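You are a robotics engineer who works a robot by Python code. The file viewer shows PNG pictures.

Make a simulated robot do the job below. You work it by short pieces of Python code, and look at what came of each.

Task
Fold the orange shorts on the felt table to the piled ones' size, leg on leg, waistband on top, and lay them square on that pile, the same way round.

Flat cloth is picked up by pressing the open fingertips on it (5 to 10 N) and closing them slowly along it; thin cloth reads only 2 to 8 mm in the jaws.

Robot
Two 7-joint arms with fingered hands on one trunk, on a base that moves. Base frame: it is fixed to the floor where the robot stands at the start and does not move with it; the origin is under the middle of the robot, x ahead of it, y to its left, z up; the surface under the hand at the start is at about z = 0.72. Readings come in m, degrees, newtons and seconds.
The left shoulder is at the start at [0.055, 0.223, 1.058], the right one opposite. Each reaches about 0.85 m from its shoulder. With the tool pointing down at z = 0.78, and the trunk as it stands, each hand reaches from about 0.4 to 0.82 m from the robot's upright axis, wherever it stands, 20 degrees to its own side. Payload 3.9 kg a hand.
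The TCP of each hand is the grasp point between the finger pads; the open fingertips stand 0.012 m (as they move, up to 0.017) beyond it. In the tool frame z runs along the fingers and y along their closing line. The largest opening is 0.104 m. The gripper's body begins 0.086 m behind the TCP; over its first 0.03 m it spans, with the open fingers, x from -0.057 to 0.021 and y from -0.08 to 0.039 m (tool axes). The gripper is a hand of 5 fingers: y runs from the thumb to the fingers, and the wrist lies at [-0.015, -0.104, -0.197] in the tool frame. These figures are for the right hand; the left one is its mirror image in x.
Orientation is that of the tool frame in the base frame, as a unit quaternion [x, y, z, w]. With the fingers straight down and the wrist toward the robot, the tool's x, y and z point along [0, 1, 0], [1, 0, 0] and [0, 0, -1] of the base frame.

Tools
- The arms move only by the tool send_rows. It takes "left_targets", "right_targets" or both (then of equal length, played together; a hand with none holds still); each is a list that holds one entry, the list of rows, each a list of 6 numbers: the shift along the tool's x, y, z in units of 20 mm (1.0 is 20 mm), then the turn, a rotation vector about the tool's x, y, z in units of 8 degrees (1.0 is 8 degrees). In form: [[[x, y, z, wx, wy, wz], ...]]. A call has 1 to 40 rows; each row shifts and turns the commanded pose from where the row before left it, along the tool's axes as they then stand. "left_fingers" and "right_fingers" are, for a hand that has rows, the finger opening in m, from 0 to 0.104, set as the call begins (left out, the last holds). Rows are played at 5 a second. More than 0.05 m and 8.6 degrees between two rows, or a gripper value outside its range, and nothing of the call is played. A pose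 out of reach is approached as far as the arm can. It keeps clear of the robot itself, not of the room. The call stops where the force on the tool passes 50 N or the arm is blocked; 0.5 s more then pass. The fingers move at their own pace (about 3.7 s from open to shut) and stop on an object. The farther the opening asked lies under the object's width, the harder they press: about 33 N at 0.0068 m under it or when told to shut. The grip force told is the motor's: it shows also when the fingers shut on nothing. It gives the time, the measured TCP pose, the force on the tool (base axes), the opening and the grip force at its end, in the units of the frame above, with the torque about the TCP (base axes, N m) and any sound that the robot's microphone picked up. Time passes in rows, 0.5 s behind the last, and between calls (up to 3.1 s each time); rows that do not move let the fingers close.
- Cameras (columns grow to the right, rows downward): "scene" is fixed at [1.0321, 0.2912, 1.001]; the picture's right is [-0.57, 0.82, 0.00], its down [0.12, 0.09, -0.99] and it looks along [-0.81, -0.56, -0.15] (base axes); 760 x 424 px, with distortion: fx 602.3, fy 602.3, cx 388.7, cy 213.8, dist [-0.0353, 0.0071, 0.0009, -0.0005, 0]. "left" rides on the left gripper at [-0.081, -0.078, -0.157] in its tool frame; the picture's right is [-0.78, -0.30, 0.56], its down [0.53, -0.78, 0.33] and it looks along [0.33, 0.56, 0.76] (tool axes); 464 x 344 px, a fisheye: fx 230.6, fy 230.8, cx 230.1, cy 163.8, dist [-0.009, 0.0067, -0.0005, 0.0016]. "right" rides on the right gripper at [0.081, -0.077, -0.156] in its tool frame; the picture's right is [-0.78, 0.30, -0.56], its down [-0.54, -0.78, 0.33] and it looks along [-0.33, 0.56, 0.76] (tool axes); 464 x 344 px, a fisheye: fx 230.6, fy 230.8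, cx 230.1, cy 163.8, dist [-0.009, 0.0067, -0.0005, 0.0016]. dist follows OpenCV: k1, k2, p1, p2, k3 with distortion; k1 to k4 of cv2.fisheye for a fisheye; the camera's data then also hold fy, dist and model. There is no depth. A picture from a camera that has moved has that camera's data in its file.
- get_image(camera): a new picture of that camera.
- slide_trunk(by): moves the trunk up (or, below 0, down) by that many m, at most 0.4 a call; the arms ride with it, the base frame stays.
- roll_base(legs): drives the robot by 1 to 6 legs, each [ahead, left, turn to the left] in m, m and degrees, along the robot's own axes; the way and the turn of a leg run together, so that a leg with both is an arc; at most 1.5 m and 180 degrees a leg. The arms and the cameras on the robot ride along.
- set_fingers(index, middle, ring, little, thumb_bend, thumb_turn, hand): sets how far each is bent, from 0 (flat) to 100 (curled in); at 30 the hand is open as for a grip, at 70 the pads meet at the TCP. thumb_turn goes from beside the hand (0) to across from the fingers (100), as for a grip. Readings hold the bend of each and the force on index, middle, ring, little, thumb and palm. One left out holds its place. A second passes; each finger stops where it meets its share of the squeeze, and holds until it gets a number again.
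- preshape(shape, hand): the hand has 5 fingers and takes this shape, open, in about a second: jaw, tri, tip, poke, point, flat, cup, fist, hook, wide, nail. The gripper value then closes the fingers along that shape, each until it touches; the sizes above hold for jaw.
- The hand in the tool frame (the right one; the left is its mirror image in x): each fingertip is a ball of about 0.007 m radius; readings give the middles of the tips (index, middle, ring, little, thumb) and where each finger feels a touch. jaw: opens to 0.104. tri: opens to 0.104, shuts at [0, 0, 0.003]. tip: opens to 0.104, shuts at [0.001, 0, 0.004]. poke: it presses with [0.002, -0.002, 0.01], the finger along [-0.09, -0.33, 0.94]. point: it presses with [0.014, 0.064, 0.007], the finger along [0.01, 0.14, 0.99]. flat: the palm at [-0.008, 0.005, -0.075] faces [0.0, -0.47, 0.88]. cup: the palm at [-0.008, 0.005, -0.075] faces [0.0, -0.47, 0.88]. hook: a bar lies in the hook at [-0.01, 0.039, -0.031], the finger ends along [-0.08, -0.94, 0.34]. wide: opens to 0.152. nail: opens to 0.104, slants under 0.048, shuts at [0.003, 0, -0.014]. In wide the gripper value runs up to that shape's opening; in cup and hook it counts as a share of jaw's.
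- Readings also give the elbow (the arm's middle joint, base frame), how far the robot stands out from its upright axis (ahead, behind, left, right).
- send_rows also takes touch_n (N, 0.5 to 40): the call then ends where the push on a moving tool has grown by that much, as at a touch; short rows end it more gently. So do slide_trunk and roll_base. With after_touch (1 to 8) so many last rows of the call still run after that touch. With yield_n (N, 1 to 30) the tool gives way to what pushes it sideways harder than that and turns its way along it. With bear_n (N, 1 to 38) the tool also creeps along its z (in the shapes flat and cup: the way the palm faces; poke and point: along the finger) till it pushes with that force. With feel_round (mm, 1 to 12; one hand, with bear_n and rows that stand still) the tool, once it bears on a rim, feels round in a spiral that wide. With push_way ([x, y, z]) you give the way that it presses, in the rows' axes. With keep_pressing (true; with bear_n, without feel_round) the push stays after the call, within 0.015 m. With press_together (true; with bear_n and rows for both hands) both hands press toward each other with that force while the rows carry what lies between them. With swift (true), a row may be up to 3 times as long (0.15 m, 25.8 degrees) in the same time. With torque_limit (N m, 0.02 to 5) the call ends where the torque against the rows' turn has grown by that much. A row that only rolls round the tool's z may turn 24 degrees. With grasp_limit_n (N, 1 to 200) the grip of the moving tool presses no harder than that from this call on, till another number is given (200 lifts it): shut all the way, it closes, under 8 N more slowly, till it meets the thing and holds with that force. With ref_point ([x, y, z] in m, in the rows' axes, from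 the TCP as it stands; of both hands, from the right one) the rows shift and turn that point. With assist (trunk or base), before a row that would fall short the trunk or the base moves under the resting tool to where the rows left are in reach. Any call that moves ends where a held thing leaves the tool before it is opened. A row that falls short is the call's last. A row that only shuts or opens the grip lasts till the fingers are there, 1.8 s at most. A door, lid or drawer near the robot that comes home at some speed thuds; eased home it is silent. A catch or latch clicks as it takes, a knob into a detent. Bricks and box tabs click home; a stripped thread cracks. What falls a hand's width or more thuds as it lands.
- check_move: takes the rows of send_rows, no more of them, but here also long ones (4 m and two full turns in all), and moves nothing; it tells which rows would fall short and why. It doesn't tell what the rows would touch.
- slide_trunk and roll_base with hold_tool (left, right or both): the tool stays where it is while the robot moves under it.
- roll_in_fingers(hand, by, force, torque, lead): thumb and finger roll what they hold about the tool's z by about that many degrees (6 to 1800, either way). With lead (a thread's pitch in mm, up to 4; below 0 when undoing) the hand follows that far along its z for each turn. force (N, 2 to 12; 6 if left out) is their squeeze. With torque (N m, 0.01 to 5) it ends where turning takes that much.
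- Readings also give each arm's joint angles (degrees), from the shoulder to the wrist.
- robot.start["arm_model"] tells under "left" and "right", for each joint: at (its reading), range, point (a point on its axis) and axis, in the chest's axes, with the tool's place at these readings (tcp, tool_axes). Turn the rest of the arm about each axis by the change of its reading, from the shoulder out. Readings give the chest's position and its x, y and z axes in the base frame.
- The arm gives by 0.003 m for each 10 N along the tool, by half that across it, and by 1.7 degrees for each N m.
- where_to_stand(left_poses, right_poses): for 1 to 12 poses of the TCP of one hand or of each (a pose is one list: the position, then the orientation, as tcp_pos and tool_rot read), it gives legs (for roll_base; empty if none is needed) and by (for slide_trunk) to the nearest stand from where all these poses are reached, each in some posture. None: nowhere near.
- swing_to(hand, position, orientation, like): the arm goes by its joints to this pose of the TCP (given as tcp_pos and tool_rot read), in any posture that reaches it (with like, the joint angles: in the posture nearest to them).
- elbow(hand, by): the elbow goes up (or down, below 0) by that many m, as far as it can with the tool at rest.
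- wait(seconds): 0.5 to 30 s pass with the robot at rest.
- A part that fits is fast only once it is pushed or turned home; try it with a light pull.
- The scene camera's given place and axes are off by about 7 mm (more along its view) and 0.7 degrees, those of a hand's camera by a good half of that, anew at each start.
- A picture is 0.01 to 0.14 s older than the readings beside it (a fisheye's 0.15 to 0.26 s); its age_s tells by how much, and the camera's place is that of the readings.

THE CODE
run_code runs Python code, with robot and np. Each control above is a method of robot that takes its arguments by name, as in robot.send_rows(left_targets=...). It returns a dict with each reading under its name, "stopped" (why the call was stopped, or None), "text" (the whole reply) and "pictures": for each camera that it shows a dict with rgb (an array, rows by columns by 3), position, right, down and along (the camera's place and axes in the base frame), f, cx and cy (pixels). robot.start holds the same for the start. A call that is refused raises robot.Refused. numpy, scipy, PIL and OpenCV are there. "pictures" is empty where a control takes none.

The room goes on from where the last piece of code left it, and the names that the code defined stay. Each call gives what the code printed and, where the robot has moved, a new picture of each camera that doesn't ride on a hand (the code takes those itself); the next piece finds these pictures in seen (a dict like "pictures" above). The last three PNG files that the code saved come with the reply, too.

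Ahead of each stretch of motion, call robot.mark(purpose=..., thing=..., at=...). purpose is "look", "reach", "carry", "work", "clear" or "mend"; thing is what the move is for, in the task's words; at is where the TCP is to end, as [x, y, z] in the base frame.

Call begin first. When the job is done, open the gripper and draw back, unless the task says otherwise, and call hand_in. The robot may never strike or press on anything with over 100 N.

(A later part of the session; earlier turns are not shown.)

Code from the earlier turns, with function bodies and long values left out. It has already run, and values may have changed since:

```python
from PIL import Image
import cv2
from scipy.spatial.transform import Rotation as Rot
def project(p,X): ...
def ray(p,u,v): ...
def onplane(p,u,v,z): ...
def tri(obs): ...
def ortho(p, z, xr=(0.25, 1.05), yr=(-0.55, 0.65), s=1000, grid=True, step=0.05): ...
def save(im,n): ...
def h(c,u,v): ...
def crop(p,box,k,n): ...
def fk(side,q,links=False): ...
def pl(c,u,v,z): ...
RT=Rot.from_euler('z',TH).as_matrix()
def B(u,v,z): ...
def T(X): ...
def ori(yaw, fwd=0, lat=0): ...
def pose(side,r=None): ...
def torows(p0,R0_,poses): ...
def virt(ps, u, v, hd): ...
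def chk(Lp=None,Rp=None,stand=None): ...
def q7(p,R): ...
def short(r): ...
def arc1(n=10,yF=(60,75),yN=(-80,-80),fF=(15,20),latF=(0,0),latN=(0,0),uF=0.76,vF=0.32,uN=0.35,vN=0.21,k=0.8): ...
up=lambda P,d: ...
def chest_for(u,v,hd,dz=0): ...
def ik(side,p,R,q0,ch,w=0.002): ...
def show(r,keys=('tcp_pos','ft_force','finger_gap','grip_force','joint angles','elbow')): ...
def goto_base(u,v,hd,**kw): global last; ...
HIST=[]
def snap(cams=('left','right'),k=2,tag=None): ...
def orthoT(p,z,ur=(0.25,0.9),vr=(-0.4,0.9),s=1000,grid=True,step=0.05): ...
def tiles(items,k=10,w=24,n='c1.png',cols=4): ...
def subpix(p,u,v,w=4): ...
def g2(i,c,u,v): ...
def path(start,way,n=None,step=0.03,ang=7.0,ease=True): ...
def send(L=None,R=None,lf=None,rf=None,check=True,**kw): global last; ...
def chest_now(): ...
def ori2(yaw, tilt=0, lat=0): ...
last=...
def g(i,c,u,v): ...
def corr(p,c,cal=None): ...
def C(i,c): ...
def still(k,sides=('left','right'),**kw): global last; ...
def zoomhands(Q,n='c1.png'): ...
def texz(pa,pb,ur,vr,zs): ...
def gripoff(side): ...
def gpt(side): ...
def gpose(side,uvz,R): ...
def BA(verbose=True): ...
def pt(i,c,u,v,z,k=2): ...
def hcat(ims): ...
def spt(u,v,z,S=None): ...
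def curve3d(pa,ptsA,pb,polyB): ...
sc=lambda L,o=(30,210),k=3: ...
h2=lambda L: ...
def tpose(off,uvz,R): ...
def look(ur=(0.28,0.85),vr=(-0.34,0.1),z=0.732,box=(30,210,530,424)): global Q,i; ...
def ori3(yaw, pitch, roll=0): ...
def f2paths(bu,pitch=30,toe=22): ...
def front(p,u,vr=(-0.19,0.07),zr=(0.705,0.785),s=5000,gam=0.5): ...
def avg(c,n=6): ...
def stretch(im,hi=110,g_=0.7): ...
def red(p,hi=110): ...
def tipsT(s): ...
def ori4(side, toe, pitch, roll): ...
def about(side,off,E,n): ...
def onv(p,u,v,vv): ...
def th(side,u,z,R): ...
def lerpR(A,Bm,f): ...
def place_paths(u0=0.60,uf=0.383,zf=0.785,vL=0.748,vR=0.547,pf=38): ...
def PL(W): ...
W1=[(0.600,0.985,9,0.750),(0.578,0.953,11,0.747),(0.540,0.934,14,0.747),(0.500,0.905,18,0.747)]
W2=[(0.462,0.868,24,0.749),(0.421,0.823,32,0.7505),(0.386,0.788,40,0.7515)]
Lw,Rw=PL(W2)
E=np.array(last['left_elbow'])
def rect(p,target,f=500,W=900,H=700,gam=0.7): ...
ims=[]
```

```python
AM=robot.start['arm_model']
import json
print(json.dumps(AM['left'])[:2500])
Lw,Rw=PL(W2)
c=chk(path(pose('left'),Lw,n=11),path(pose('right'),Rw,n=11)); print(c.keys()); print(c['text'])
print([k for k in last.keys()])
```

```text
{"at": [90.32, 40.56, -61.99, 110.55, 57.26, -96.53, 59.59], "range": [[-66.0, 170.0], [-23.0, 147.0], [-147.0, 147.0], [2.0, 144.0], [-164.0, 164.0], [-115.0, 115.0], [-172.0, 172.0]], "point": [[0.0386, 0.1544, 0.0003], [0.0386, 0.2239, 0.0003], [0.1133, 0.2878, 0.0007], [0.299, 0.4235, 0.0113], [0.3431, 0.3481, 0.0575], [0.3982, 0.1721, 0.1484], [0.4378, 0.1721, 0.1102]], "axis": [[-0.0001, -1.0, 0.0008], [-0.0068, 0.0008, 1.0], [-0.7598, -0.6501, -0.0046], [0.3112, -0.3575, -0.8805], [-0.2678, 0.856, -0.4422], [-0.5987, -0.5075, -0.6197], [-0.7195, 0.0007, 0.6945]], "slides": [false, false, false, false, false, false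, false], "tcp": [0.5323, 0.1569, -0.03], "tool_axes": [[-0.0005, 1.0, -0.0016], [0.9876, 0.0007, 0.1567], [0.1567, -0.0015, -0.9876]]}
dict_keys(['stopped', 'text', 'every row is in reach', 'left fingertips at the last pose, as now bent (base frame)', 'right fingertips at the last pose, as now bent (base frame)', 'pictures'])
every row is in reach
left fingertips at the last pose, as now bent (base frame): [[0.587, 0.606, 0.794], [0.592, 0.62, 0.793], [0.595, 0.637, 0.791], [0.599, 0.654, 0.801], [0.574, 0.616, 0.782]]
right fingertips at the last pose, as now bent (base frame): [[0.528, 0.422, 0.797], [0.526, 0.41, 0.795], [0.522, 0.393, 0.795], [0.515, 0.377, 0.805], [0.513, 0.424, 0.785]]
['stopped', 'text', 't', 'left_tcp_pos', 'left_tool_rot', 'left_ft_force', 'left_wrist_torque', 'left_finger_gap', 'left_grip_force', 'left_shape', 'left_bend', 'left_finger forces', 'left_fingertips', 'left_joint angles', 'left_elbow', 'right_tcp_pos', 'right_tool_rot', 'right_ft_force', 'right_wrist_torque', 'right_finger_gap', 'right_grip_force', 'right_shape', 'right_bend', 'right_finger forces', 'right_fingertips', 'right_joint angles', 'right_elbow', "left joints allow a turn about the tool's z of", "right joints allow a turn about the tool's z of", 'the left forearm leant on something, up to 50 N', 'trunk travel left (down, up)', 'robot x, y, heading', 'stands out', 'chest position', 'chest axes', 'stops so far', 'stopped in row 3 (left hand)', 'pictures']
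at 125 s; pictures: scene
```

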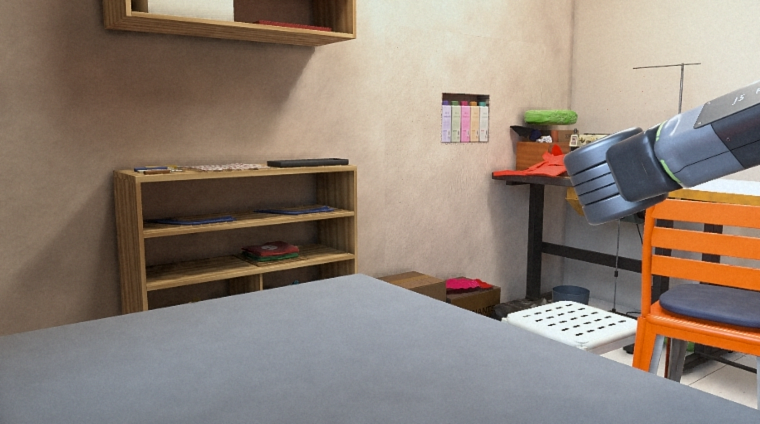

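```python
def fk(side,q,cp,cR):
    m=AM[side]; pts=np.array(m['point']+[m['tcp']],float); ax=np.array(m['axis'],float); ax/=np.linalg.norm(ax,axis=1)[:,None]
    Rt=np.array(m['tool_axes']).T
    for j in range(7):
        Rj=Rot.from_rotvec(ax[j]*np.radians(q[j]-m['at'][j])).as_matrix()
        pts[j+1:]=(pts[j+1:]-pts[j])@Rj.T+pts[j]; ax[j+1:]=ax[j+1:]@Rj.T; Rt=Rj@Rt
    return pts@cR.T+cp, ax@cR.T, cR@Rt
def ikstep(side,q,cp,cR,p,R,it=30):
    q=np.array(q,float); rg=np.array(AM[side]['range'])
    for _ in range(it):
        P,A,Rt=fk(side,q,cp,cR)
        e=np.r_[p-P[7],Rot.from_matrix(R@Rt.T).as_rotvec()]
        if np.linalg.norm(e)<1e-4: break
        J=np.vstack([np.cross(A,P[7]-P[:7]).T,A.T])
        q=np.clip(q+np.degrees(np.linalg.pinv(J,1e-4)@e)*0.8,rg[:,0],rg[:,1])
    return q,np.linalg.norm(e)
cp=np.array(last['chest position']); cR=np.array(last['chest axes']).T
P,A,Rt=fk('left',last['left_joint angles'],cp,cR); print(np.round(P,3), last['left_tcp_pos'], last['left_elbow'])
print(np.round(P@RT,3))
# validation: from snap 33 to now
q=[87.4, 22.7, -35.5, 78.5, 45.9, -91.9, 23.3]
P0,_,R0=fk('left',q,cp,cR)
for p,R in path((P0[7],R0),PL(W1)[0],n=14): q,e=ikstep('left',q,cp,cR,p,R)
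print(np.round(q,1),fk('left',q,cp,cR)[0][3], 'real [55.4, 36.6, -32.8, 119.7, 34.3, -82.6, 38.8] [0.475, 0.905, 0.886]')
def sim(du,dv,dz,W,verbose=True):
    out={}
    for s,k in (('left',0),('right',1)):
        q=last[s+'_joint angles']; p0,R0=pose(s); tr=[]
        for a in np.linspace(0.1,1,10):
            c2=cp+a*B(du,dv,dz); q,e=ikstep(s,q,c2,cR,p0,R0); 
        tr.append((T(fk(s,q,c2,cR)[0][3]),q,e))
        for p,R in path(pose(s),PL(W)[k],n=11):
            q,e=ikstep(s,q,c2,cR,p,R); tr.append((T(fk(s,q,c2,cR)[0][3]),q,e))
        out[s]=tr
        if verbose: print(' ',s,'elbow after roll',np.round(tr[0][0],3),'end',np.round(tr[-1][0],3),'maxv',round(max(t[0][1] for t in tr),3),'q',np.round(tr[-1][1]),'err',round(max(t[2] for t in tr),4))
    return out
for d in [(0,0,0),(-0.1,-0.12,0),(-0.1,-0.18,0),(-0.1,-0.12,0.1),(-0.12,-0.2,0.0),(-0.05,-0.2,0),(-0.15,-0.12,0)]:
    print(d); sim(*d,W2)
```

```text
[[0.208 0.713 1.059]
 [0.227 0.78  1.059]
 [0.294 0.824 1.003]
 [0.466 0.913 0.878]
 [0.506 0.839 0.929]
 [0.551 0.68  1.052]
 [0.591 0.656 1.022]
 [0.684 0.579 0.903]] [0.6849, 0.5784, 0.9023] [0.465, 0.913, 0.878]
[[0.004 0.743 1.059]
 [0.003 0.812 1.059]
 [0.056 0.873 1.003]
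 [0.196 1.006 0.878]
 [0.255 0.946 0.929]
 [0.342 0.805 1.052]
 [0.387 0.794 1.022]
 [0.498 0.745 0.903]]
[ 45.8  36.8 -17.5 110.8  63.9 -66.    2.5] [0.44599831 0.91801196 0.85731781] real [55.4, 36.6, -32.8, 119.7, 34.3, -82.6, 38.8] [0.475, 0.905, 0.886]
(0, 0, 0)
  left elbow after roll [0.197 1.005 0.877] end [0.    1.09  0.883] maxv 1.09 q [  3.  59. -24. 124.  58.  -0.  -2.] err 0.0001
  right elbow after roll [0.27  0.205 0.947] end [0.23  0.277 0.835] maxv 0.277 q [  54.   20.  -96.  124.  -44. -115.   84.] err 0.0076
(-0.1, -0.12, 0)
  left elbow after roll [0.097 0.91  0.909] end [-0.062  0.898  0.805] maxv 0.929 q [ 13.  39.   3.  96. 110. -42. -60.] err 0.0001
  right elbow after roll [0.22  0.215 0.966] end [0.185 0.273 0.886] maxv 0.274 q [  68.   -1.  -97.   92.  -25. -106.   95.] err 0.0001
(-0.1, -0.18, 0)
  left elbow after roll [0.079 0.872 0.919] end [-0.056  0.843  0.811] maxv 0.878 q [ 14.  39.  10.  88. 114. -52. -66.] err 0.0001
  right elbow after roll [0.223 0.211 0.974] end [0.179 0.274 0.898] maxv 0.274 q [  69.  -12.  -98.   79.  -21. -105.   97.] err 0.0001
(-0.1, -0.12, 0.1)
  left elbow after roll [0.069 0.909 0.977] end [-0.06   0.874  0.888] maxv 0.929 q [ 13.  34.  -2.  81. 122. -44. -84.] err 0.0001
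  right elbow after roll [0.2   0.214 1.015] end [0.137 0.282 0.927] maxv 0.282 q [ 54.  -2. -95.  77. -37. -96. 101.] err 0.0001
(-0.12, -0.2, 0.0)
  left elbow after roll [0.071 0.846 0.925] end [-0.051  0.823  0.816] maxv 0.85 q [ 20.  39.   9.  80. 114. -56. -68.] err 0.0001
  right elbow after roll [0.202 0.219 0.984] end [0.155 0.275 0.905] maxv 0.28 q [  70.  -15.  -98.   71.  -20. -100.   98.] err 0.0001
(-0.05, -0.2, 0)
  left elbow after roll [0.08  0.883 0.924] end [-0.053  0.83   0.813] maxv 0.888 q [  4.  40.  18.  93. 118. -54. -67.] err 0.0001
  right elbow after roll [0.27  0.198 0.966] end [0.221 0.279 0.899] maxv 0.279 q [  69.  -16. -103.   82.  -20. -113.   98.] err 0.0001
(-0.15, -0.12, 0)
  left elbow after roll [0.081 0.883 0.921] end [-0.061  0.882  0.805] maxv 0.901 q [ 24.  35.  -1.  86. 107. -46. -62.] err 0.0001
  right elbow after roll [0.175 0.236 0.979] end [0.137 0.275 0.891] maxv 0.286 q [ 68.  -1. -93.  84. -24. -97.  95.] err 0.0001
at 125 s; pictures: none, as the robot has not moved
```

```python
ims=[orthoT(C(k,c),0.82,(-0.2,0.7),(0.6,1.5),600,step=0.1) for k,c in [(0,'left'),(1,'left'),(33,'left')]]
save(hcat(ims),'c1.png')
ims=[orthoT(C(k,c),0.0,(-0.4,0.9),(0.6,1.9),450,step=0.1) for k,c in [(0,'left'),(1,'left'),(33,'left')]]
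save(hcat(ims),'c2.png')
def worst(du,dv,dz,pR):
    S=T(P[1])+[du,dv,dz]; p,R=pR
    Wr=T(p+R@(pose('left')[1].T@(P[5]-P[7])))
    a=np.linalg.norm(P[3]-P[1]); b=np.linalg.norm(P[5]-P[3]); d=np.linalg.norm(Wr-S); n=(Wr-S)/d
    x=(a*a-b*b+d*d)/(2*d); r=np.sqrt(a*a-x*x); c=S+n*x; e=np.array([0,1,0])-n*n[1]; e/=np.linalg.norm(e)
    return np.round(c+r*e,3)
for d in [(-0.1,-0.12,0),(-0.1,-0.2,0),(-0.1,-0.2,0.08),(-0.1,-0.25,0),(-0.12,-0.25,0.05)]:
    print(d,[worst(*d,w) for w in PL(W2)[0]])
    Lw,Rw=PL(W2)
    print('   ',chk(path(pose('left'),Lw,n=11),path(pose('right'),Rw,n=11),stand=(-0.055+d[0],0.585+d[1],0.6))['text'].split('\nleft fingertips')[0])
```

```text
(-0.1, -0.12, 0) [array([0.053, 0.983, 1.032]), array([0.016, 0.997, 1.015]), array([-0.004,  1.002,  1.   ])]
    every row is in reach
(-0.1, -0.2, 0) [array([0.04 , 0.91 , 1.035]), array([0.002, 0.923, 1.02 ]), array([-0.016,  0.926,  1.008])]
    every row is in reach
(-0.1, -0.2, 0.08) [array([0.053, 0.9  , 1.085]), array([0.024, 0.909, 1.066]), array([0.011, 0.908, 1.045])]
    every row is in reach
(-0.1, -0.25, 0) [array([0.041, 0.859, 1.035]), array([0.003, 0.873, 1.02 ]), array([-0.016,  0.876,  1.007])]
    right hand would fall short: row 6, 7, 8, 9, 10, 11 (row 6: joint 2 at its end (1 is at the shoulder); short by 0.013 m and 3.0 degrees; no clear posture reaches the last pose from here; it does with the base 0.071 m ahead and 0.071 to the left; it does with the tool turned by [11.0, 6.0, 8.0] degrees about the base axes; with assist the robot looks for a place from which the rows are in reach)
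(-0.12, -0.25, 0.05) [array([0.05 , 0.841, 1.062]), array([0.015, 0.855, 1.043]), array([-0.002,  0.858,  1.023])]
    right hand would fall short: row 5, 6, 7, 8, 9, 10, 11 (row 5: joint 2 at its end (1 is at the shoulder); short by 0.003 m and 1.0 degrees; no clear posture reaches the last pose from here; it does with the base 0.071 m ahead and 0.071 to the left; it does with the tool turned by [11.0, 6.0, 8.0] degrees about the base axes; with assist the robot looks for a place from which the rows are in reach)
at 125 s; pictures: scene, c1.png, c2.png
```

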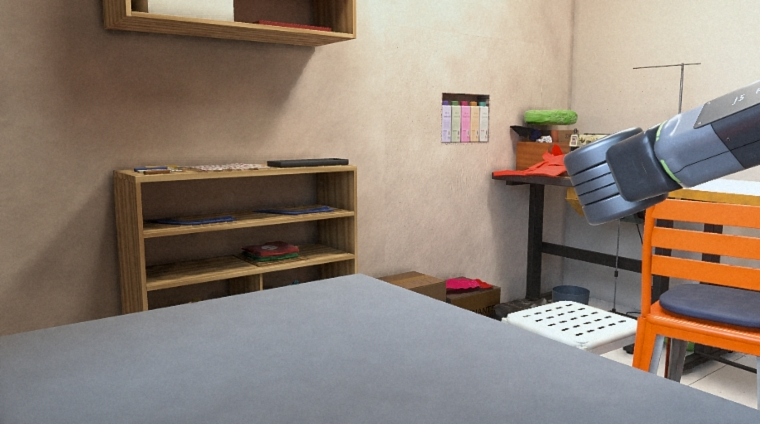

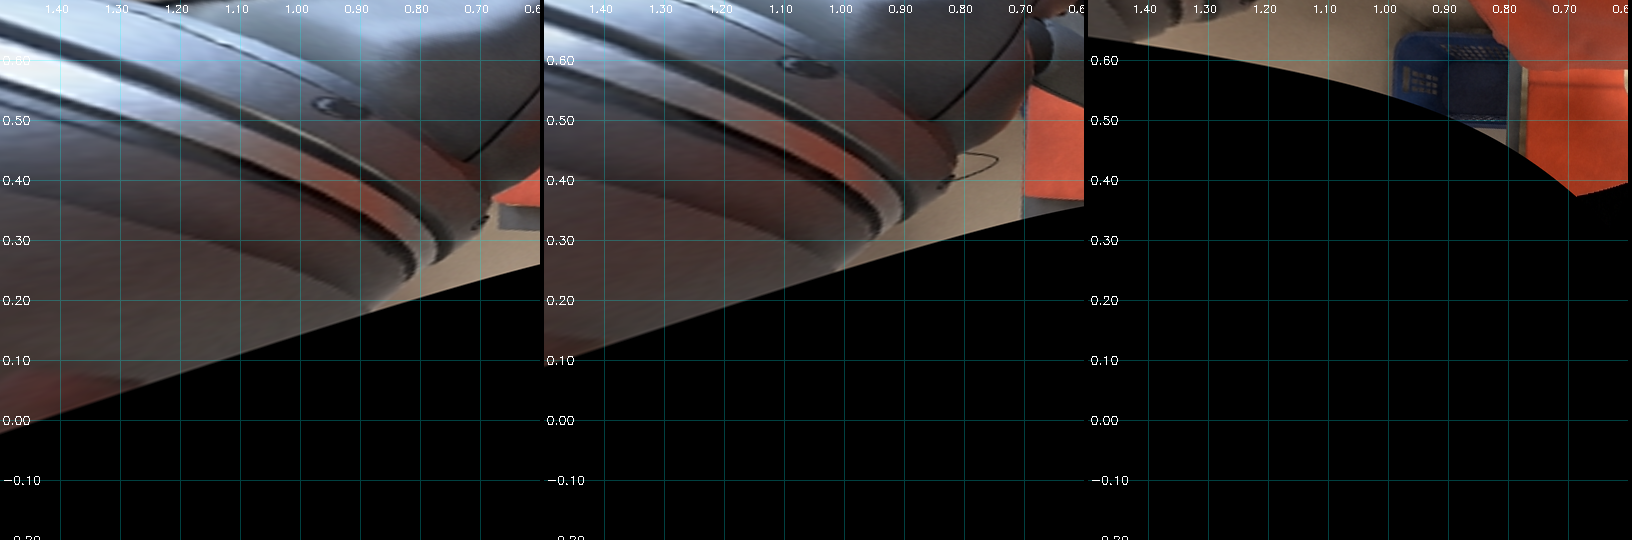

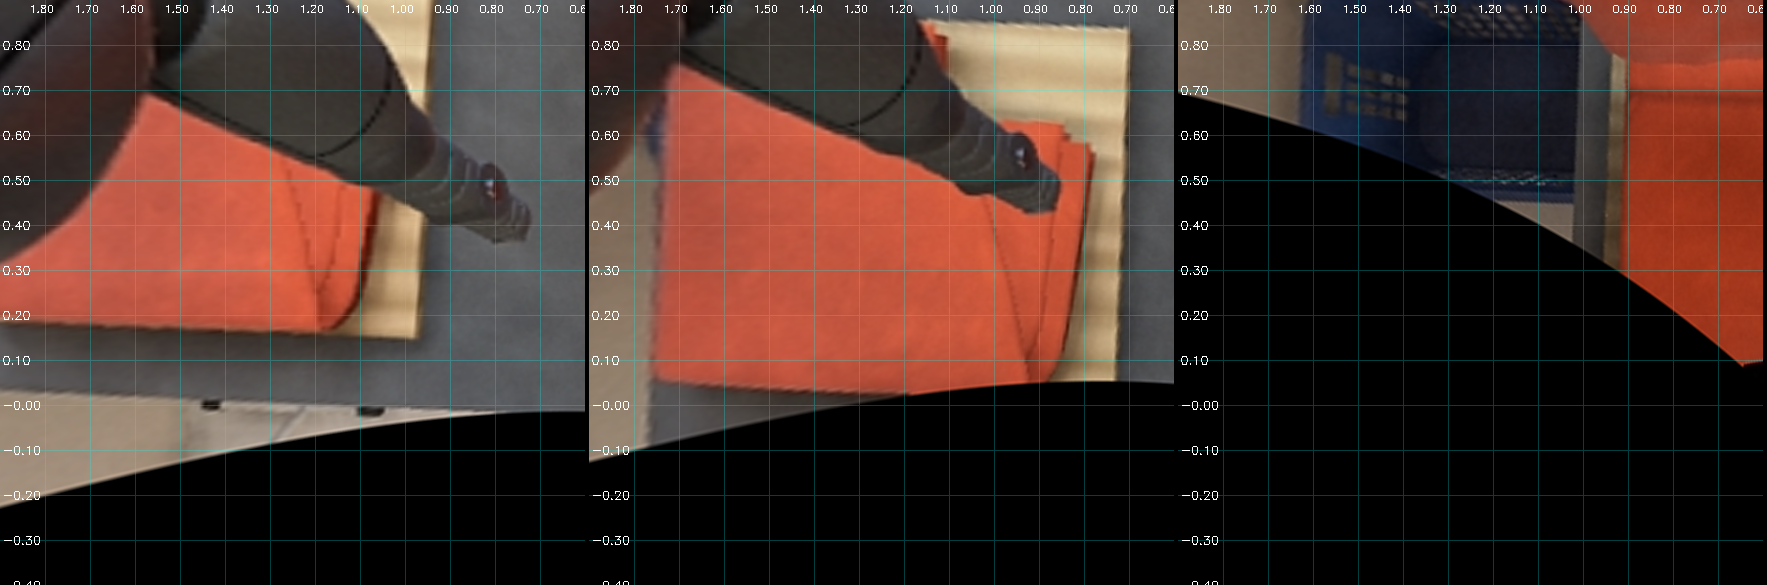

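```python
robot.mark(purpose='mend',thing='left elbow, clear of the thing beside the table',at=[float(x) for x in pose('left')[0]])
r=goto_base(-0.145,0.405,0.6,hold_tool='both')
print(short(r))
print(gpt('left'),gpt('right'),T(np.array(last['left_elbow'])),T(np.array(last['right_elbow'])))
look(ur=(0.28,0.70),vr=(0.42,0.86),z=0.757)
```

```text
leg [-0.092 -0.179  0.   ]
t: 128.0 | left_tcp_pos: [0.6835, 0.5765, 0.9038] | left_tool_rot: [0.839, 0.516, 0.052, 0.167] | left_ft_force: [0.0, 0.5, -1.0] | left_wrist_torque: [-0.08, -0.04, -0.07] | left_finger_gap: 0.0002 | left_grip_force: 16.0 | left_shape: jaw | left_bend: [67.0, 71.0, 72.0, 72.0, 65.0, 100.0] | left_finger forces: [0.0, 0.0, 0.0, 0.1, 0.0, 0.0] | left_joint angles: [52.2, 39.9, -30.4, 120.0, 35.3, -78.1, 37.2] | left_elbow: [0.445, 0.906, 0.883] | right_tcp_pos: [0.6241, 0.388, 0.9021] | right_tool_rot: [0.715, 0.677, 0.147, 0.094] | right_ft_force: [0.7, 0.4, -0.4] | right_wrist_torque: [0.0, 0.1, 0.05] | right_finger_gap: 0.0 | right_grip_force: 16.1 | right_shape: jaw | right_bend: [69.0, 71.0, 72.0, 72.0, 66.0, 100.0] | right_finger forces: [0.0, 0.0, 0.0, 0.0, 0.0, 0.1] | right_joint angles: [74.8, 28.6, -63.3, 115.7, 27.1, -81.3, 62.7] | right_elbow: [0.315, 0.1221, 0.946] | the left forearm leant on something, up to 44 N | trunk travel left (down, up): [-0.182, 0.209] | robot x, y, heading: [0.0929, 0.5647, -15.6] | stands out: [0.6, 0.42, 0.5, 0.44] | chest position: [0.1125, 0.5567, 1.0647] | chest axes: [[0.9512, -0.2653, -0.1575], [0.2687, 0.9632, 0.0001], [0.1517, -0.0424, 0.9875]] | hardest press of base, trunk or arm so far: 34 N | stops so far: 2 | stopped in leg 1: the robot was blocked (left forearm on something outside, left, 0.88 m up); the commanded pose is now the measured one
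[0.49448266 0.74440219 0.89892545] [0.48590174 0.54668515 0.89570375] [0.17803401 0.99356172 0.883     ] [0.26914211 0.20419582 0.946     ]
snap 36
at 128 s; hardest press of base, trunk or arm so far: 34 N; pictures: scene, c2.png, c3.png, c1.png
```

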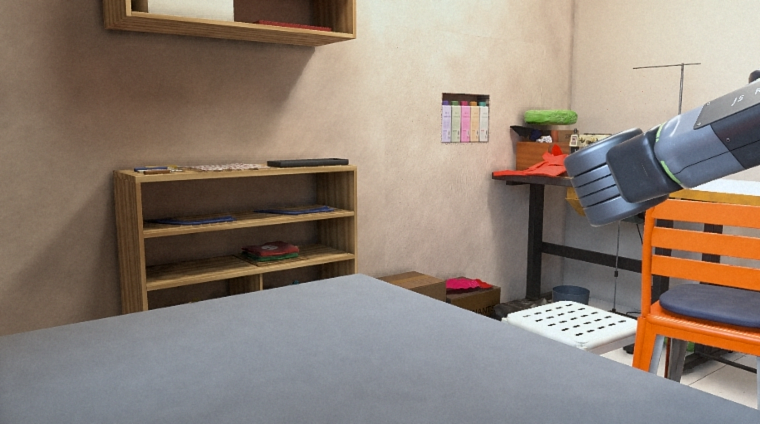

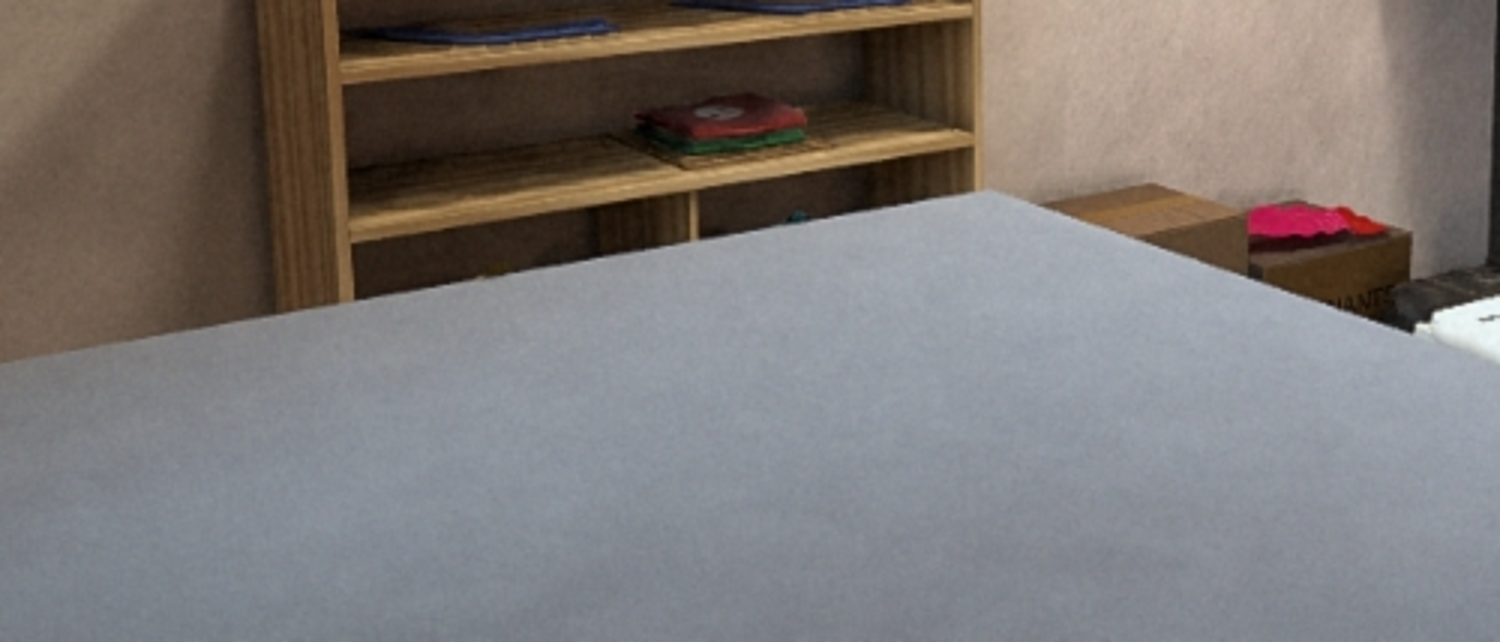

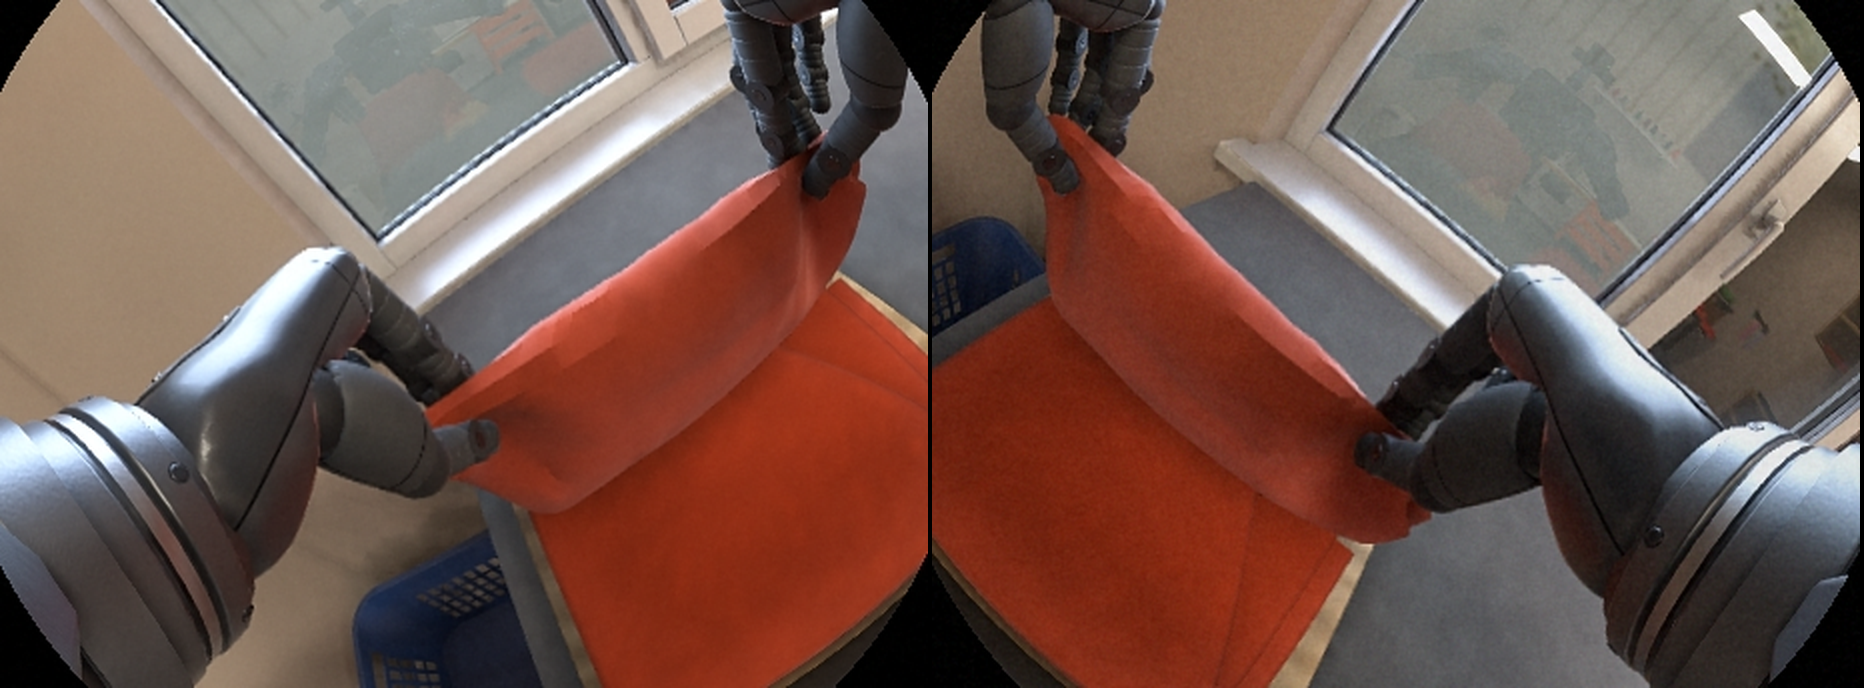

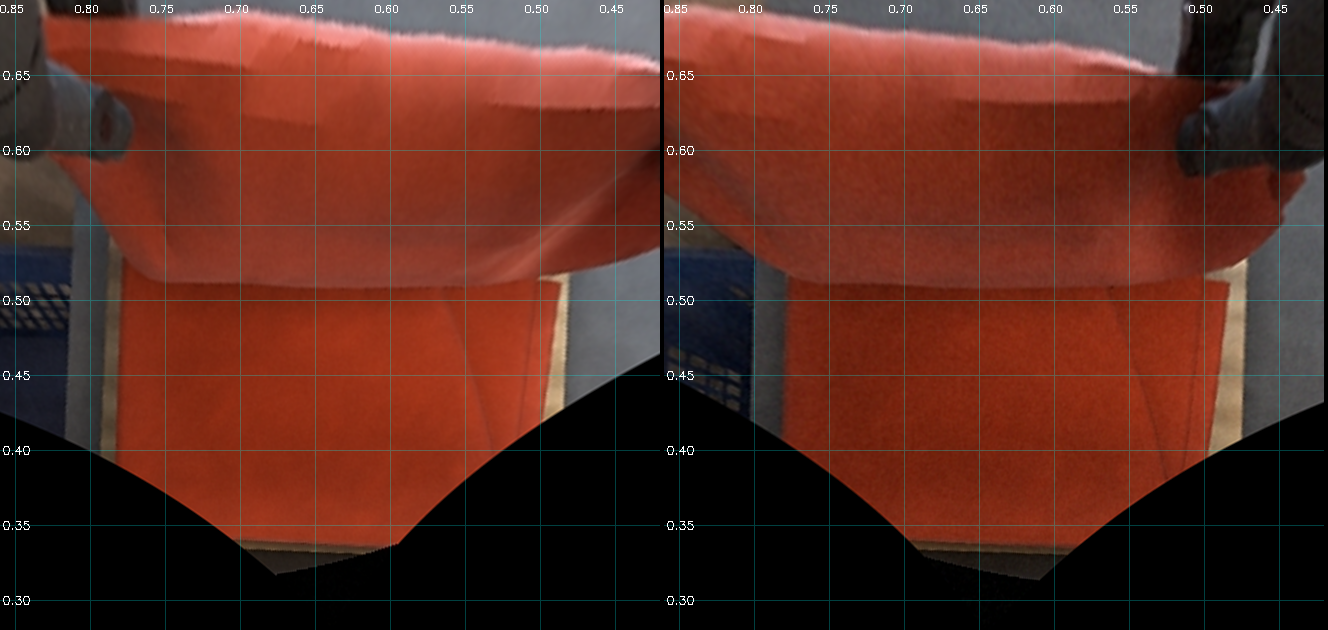

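```python
def refl(k,c,target,f=700,W=900,H=620):
    p=C(k,c); im,pr=rect(p,target,f,W,H,gam=1.0)
    return im,pr
def stretch(im,lo,hi): return np.clip((cv2.GaussianBlur(im,(0,0),1.5).astype(float)-lo)/(np.array(hi)-lo)*255,0,255).astype(np.uint8)
out=[]
for k,c in [(36,'right'),(36,'left')]:
    im,pr=refl(k,c,B(2.2,0.7,1.05))
    med=np.median(im[150:350,450:750].reshape(-1,3),axis=0)
    im=stretch(im,med-22,med+28)
    for uw in (1.15,1.25):
        e=T(np.array(last['left_elbow'])); cv2.circle(im,pr(B(2*uw-e[0],e[1],e[2])),6,(0,255,0),2)
    out.append(im)
save(hcat(out),'c1.png')
out=[]
for k,c in [(33,'right'),(30,'right')]:
    if c not in HIST[k]: continue
    im,pr=refl(k,c,B(2.2,0.9,1.05))
    med=np.median(im[150:350,550:800].reshape(-1,3),axis=0)
    im=stretch(im,med-22,med+28)
    for uw in (1.15,1.25):
        e=T(np.array(last['left_elbow'])); cv2.circle(im,pr(B(2*uw-e[0],e[1],e[2])),6,(0,255,0),2)
    out.append(im)
save(hcat(out),'c2.png')
for k,H in enumerate(HIST):
    for c in H:
        if c=='scene': continue
        p=H[c]; X=B(2.25,1.1,0.88); pos=np.array(p['position']); d=X-pos; d/=np.linalg.norm(d)
        w=T(pos+d*((1.2-T(pos)[0])/T(d)[0])); uv=project(p,X)
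        if 0<uv[0]<464 and 0<uv[1]<344 and w[1]<0.7: print(k,c,np.round(T(pos),2),np.round(w,2),np.round(uv))
```

```text
0 left [0.42 0.2  1.11] [1.2  0.58 1.01] [136.   1.]
3 right [0.62 0.26 0.96] [1.2  0.56 0.93] [396. 165.]
4 right [0.62 0.26 0.96] [1.2  0.56 0.93] [396. 165.]
5 right [0.63 0.25 0.86] [1.2  0.55 0.87] [404. 193.]
6 right [0.64 0.25 0.86] [1.2  0.55 0.87] [404. 194.]
7 right [0.63 0.28 0.87] [1.2  0.57 0.88] [413. 174.]
8 right [0.62 0.25 0.87] [1.2  0.55 0.87] [410. 170.]
9 right [0.62 0.25 0.87] [1.2  0.55 0.87] [411. 170.]
10 right [0.63 0.14 1.03] [1.2  0.48 0.98] [392. 196.]
11 right [ 0.62 -0.17  1.03] [1.2  0.28 0.98] [370.  99.]
12 right [ 0.63 -0.11  1.04] [1.2  0.32 0.98] [383. 144.]
13 right [ 0.62 -0.04  1.11] [1.2  0.36 1.03] [374. 139.]
14 right [ 0.63 -0.15  1.02] [1.2  0.29 0.97] [378. 142.]
15 right [ 0.64 -0.33  0.87] [1.2  0.17 0.88] [379. 163.]
16 right [ 0.62 -0.3   0.97] [1.2  0.2  0.94] [381. 134.]
17 right [ 0.64 -0.34  0.92] [1.2  0.16 0.91] [463. 115.]
18 right [ 0.46 -0.27  1.01] [1.2  0.3  0.95] [299.   3.]
19 left [ 0.14 -0.02  0.86] [1.2  0.54 0.87] [ 84. 183.]
19 right [ 0.14 -0.1   0.86] [1.2  0.5  0.87] [200.  22.]
20 left [ 0.2  -0.02  0.84] [1.2  0.52 0.86] [ 84. 184.]
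20 right [ 0.19 -0.1   0.85] [1.2  0.49 0.86] [199.  18.]
21 left [ 0.26 -0.02  0.9 ] [1.2  0.51 0.89] [ 25. 105.]
22 left [ 0.28 -0.02  0.9 ] [1.2  0.5  0.89] [ 23. 107.]
23 left [ 0.41 -0.02  1.04] [1.2  0.46 0.97] [ 32. 122.]
24 left [ 0.54 -0.02  1.04] [1.2  0.41 0.98] [ 27. 131.]
25 left [ 0.69 -0.02  0.93] [1.2  0.35 0.91] [  5. 127.]
26 left [ 0.62 -0.02  0.89] [1.2  0.38 0.89] [ 62. 173.]
26 right [ 0.62 -0.11  0.89] [1.2  0.32 0.89] [153.   8.]
27 left [ 0.66 -0.03  0.94] [1.2  0.35 0.92] [ 64. 182.]
27 right [ 0.66 -0.1   0.94] [1.2  0.3  0.92] [149.  17.]
28 left [ 0.49 -0.05  0.94] [1.2  0.41 0.92] [ 49. 128.]
29 left [ 0.5  -0.06  0.88] [1.2  0.41 0.88] [ 50. 122.]
30 left [ 0.52 -0.06  0.89] [1.2  0.4  0.89] [ 44. 117.]
31 left [0.62 0.05 1.19] [1.2  0.43 1.08] [ 72. 135.]
at 128 s; hardest press of base, trunk or arm so far: 34 N; pictures: c1.png, c2.png
```

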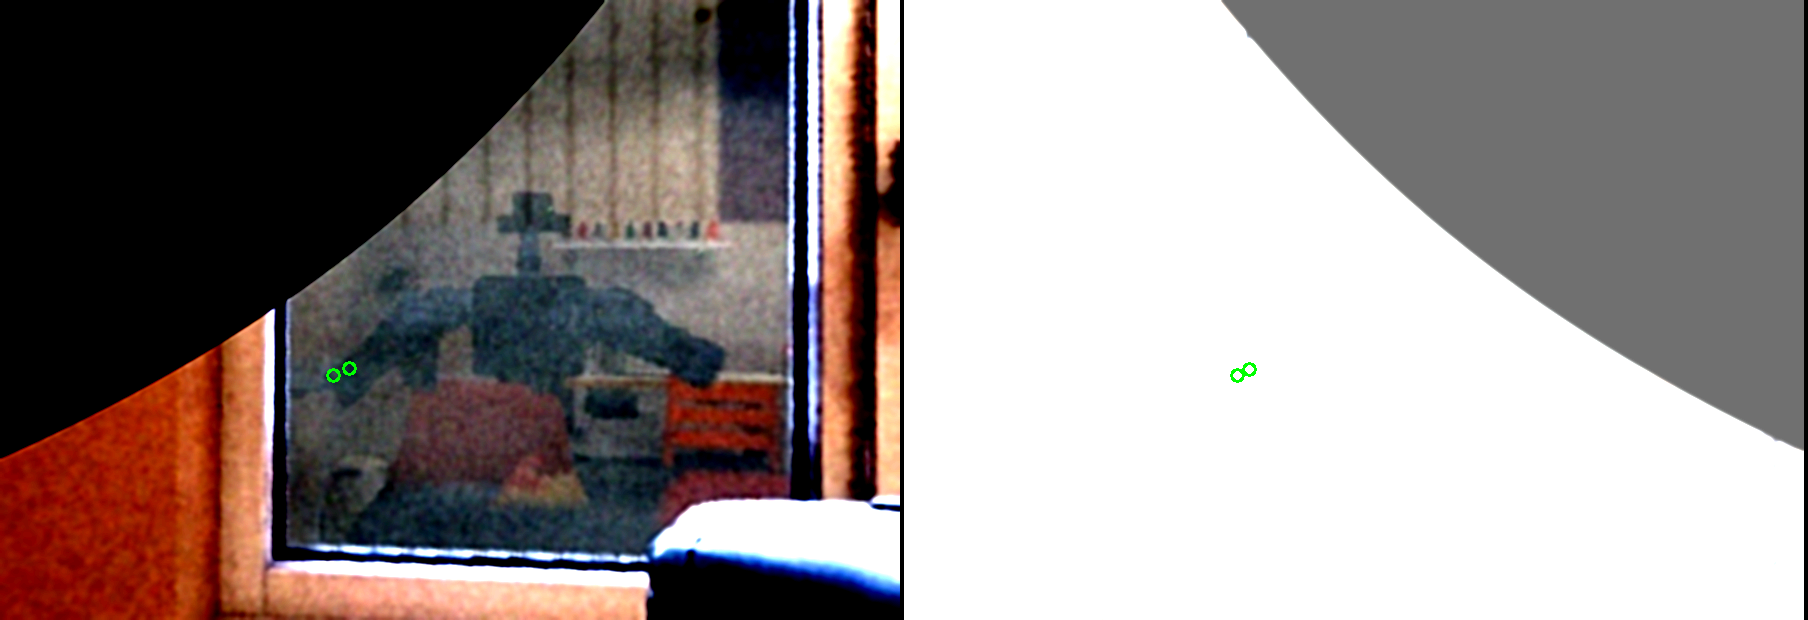

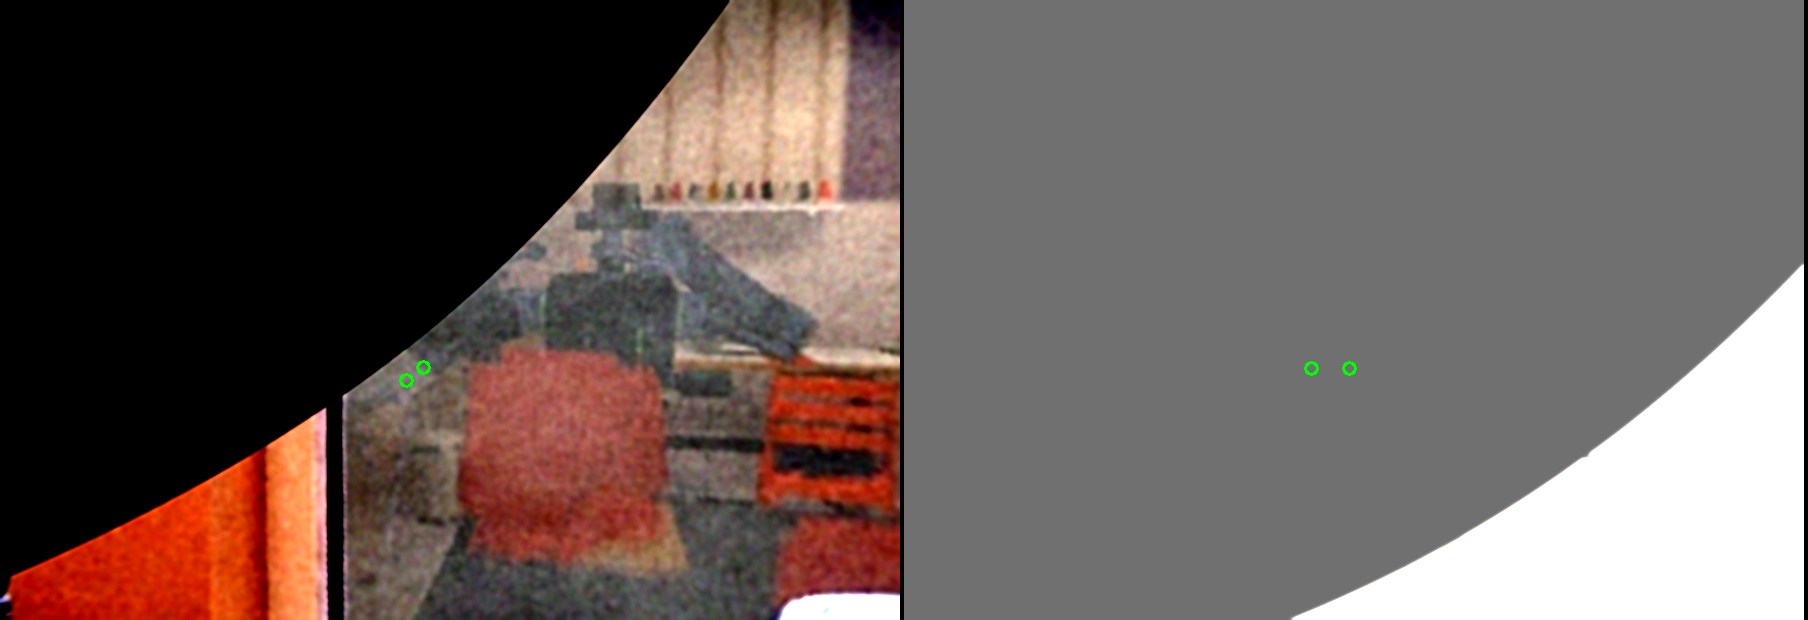

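```python
def avg(cam,n=16):
    ps=[robot.get_image(camera=cam)['pictures'][cam] for _ in range(n)]
    p=dict(ps[-1]); p['rgb']=np.mean([q['rgb'].astype(np.float32) for q in ps],axis=0).astype(np.float32); return corr(p,cam)
def rect2(p,target,f,W=900,H=700):
    pos=np.array(p['position']); a=target-pos; a/=np.linalg.norm(a)
    rt=np.cross(a,[0,0,1]); rt/=np.linalg.norm(rt); dn=np.cross(a,rt)
    X,Y=np.meshgrid(np.arange(W)-W/2,np.arange(H)-H/2)
    Pp=pos+a+X[...,None]/f*rt+Y[...,None]/f*dn
    uv=project(p,Pp).astype(np.float32)
    im=cv2.remap(np.ascontiguousarray(p['rgb'].astype(np.float32)),uv[...,0],uv[...,1],cv2.INTER_CUBIC)
    def pr(Q_):
        d=Q_-pos; return (int(W/2+f*(d@rt)/(d@a)),int(H/2+f*(d@dn)/(d@a)))
    return im,pr
UW=1.2
def reflview(p,tv=0.9,tz=0.8,f=1600,lo=14,hi=16,sig=2):
    im,pr=rect2(p,B(2*UW-0.15,tv,tz),f)
    im=cv2.GaussianBlur(im,(0,0),sig)
    med=np.median(im[280:420,400:600].reshape(-1,3),axis=0)
    im=np.clip((im-(med-lo))/(lo+hi)*255,0,255).astype(np.uint8)
    for v in (0.9,1.0,1.1,1.2):
        for z in (0.7,0.8,0.9,1.0):
            x=pr(B(2*UW-0.15,v,z)); cv2.circle(im,x,2,(0,255,0),-1)
            if z==1.0: cv2.putText(im,f'{v}',x,0,0.5,(0,255,0),1)
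            if v==0.9: cv2.putText(im,f'z{z}',x,0,0.5,(0,255,0),1)
    return im
pa=avg('right'); pb=avg('left')
save(hcat([reflview(pa),reflview(C(10,'right'),tv=1.1)]),'c1.png')
save(hcat([reflview(C(3,'right'),tv=1.1),reflview(C(13,'right'),tv=1.1)]),'c2.png')
save(hcat([reflview(C(31,'left'),tv=1.1),reflview(C(24,'left'),tv=1.1)]),'c3.png')
```

```text
at 128 s; hardest press of base, trunk or arm so far: 34 N; pictures: c1.png, c2.png, c3.png
```

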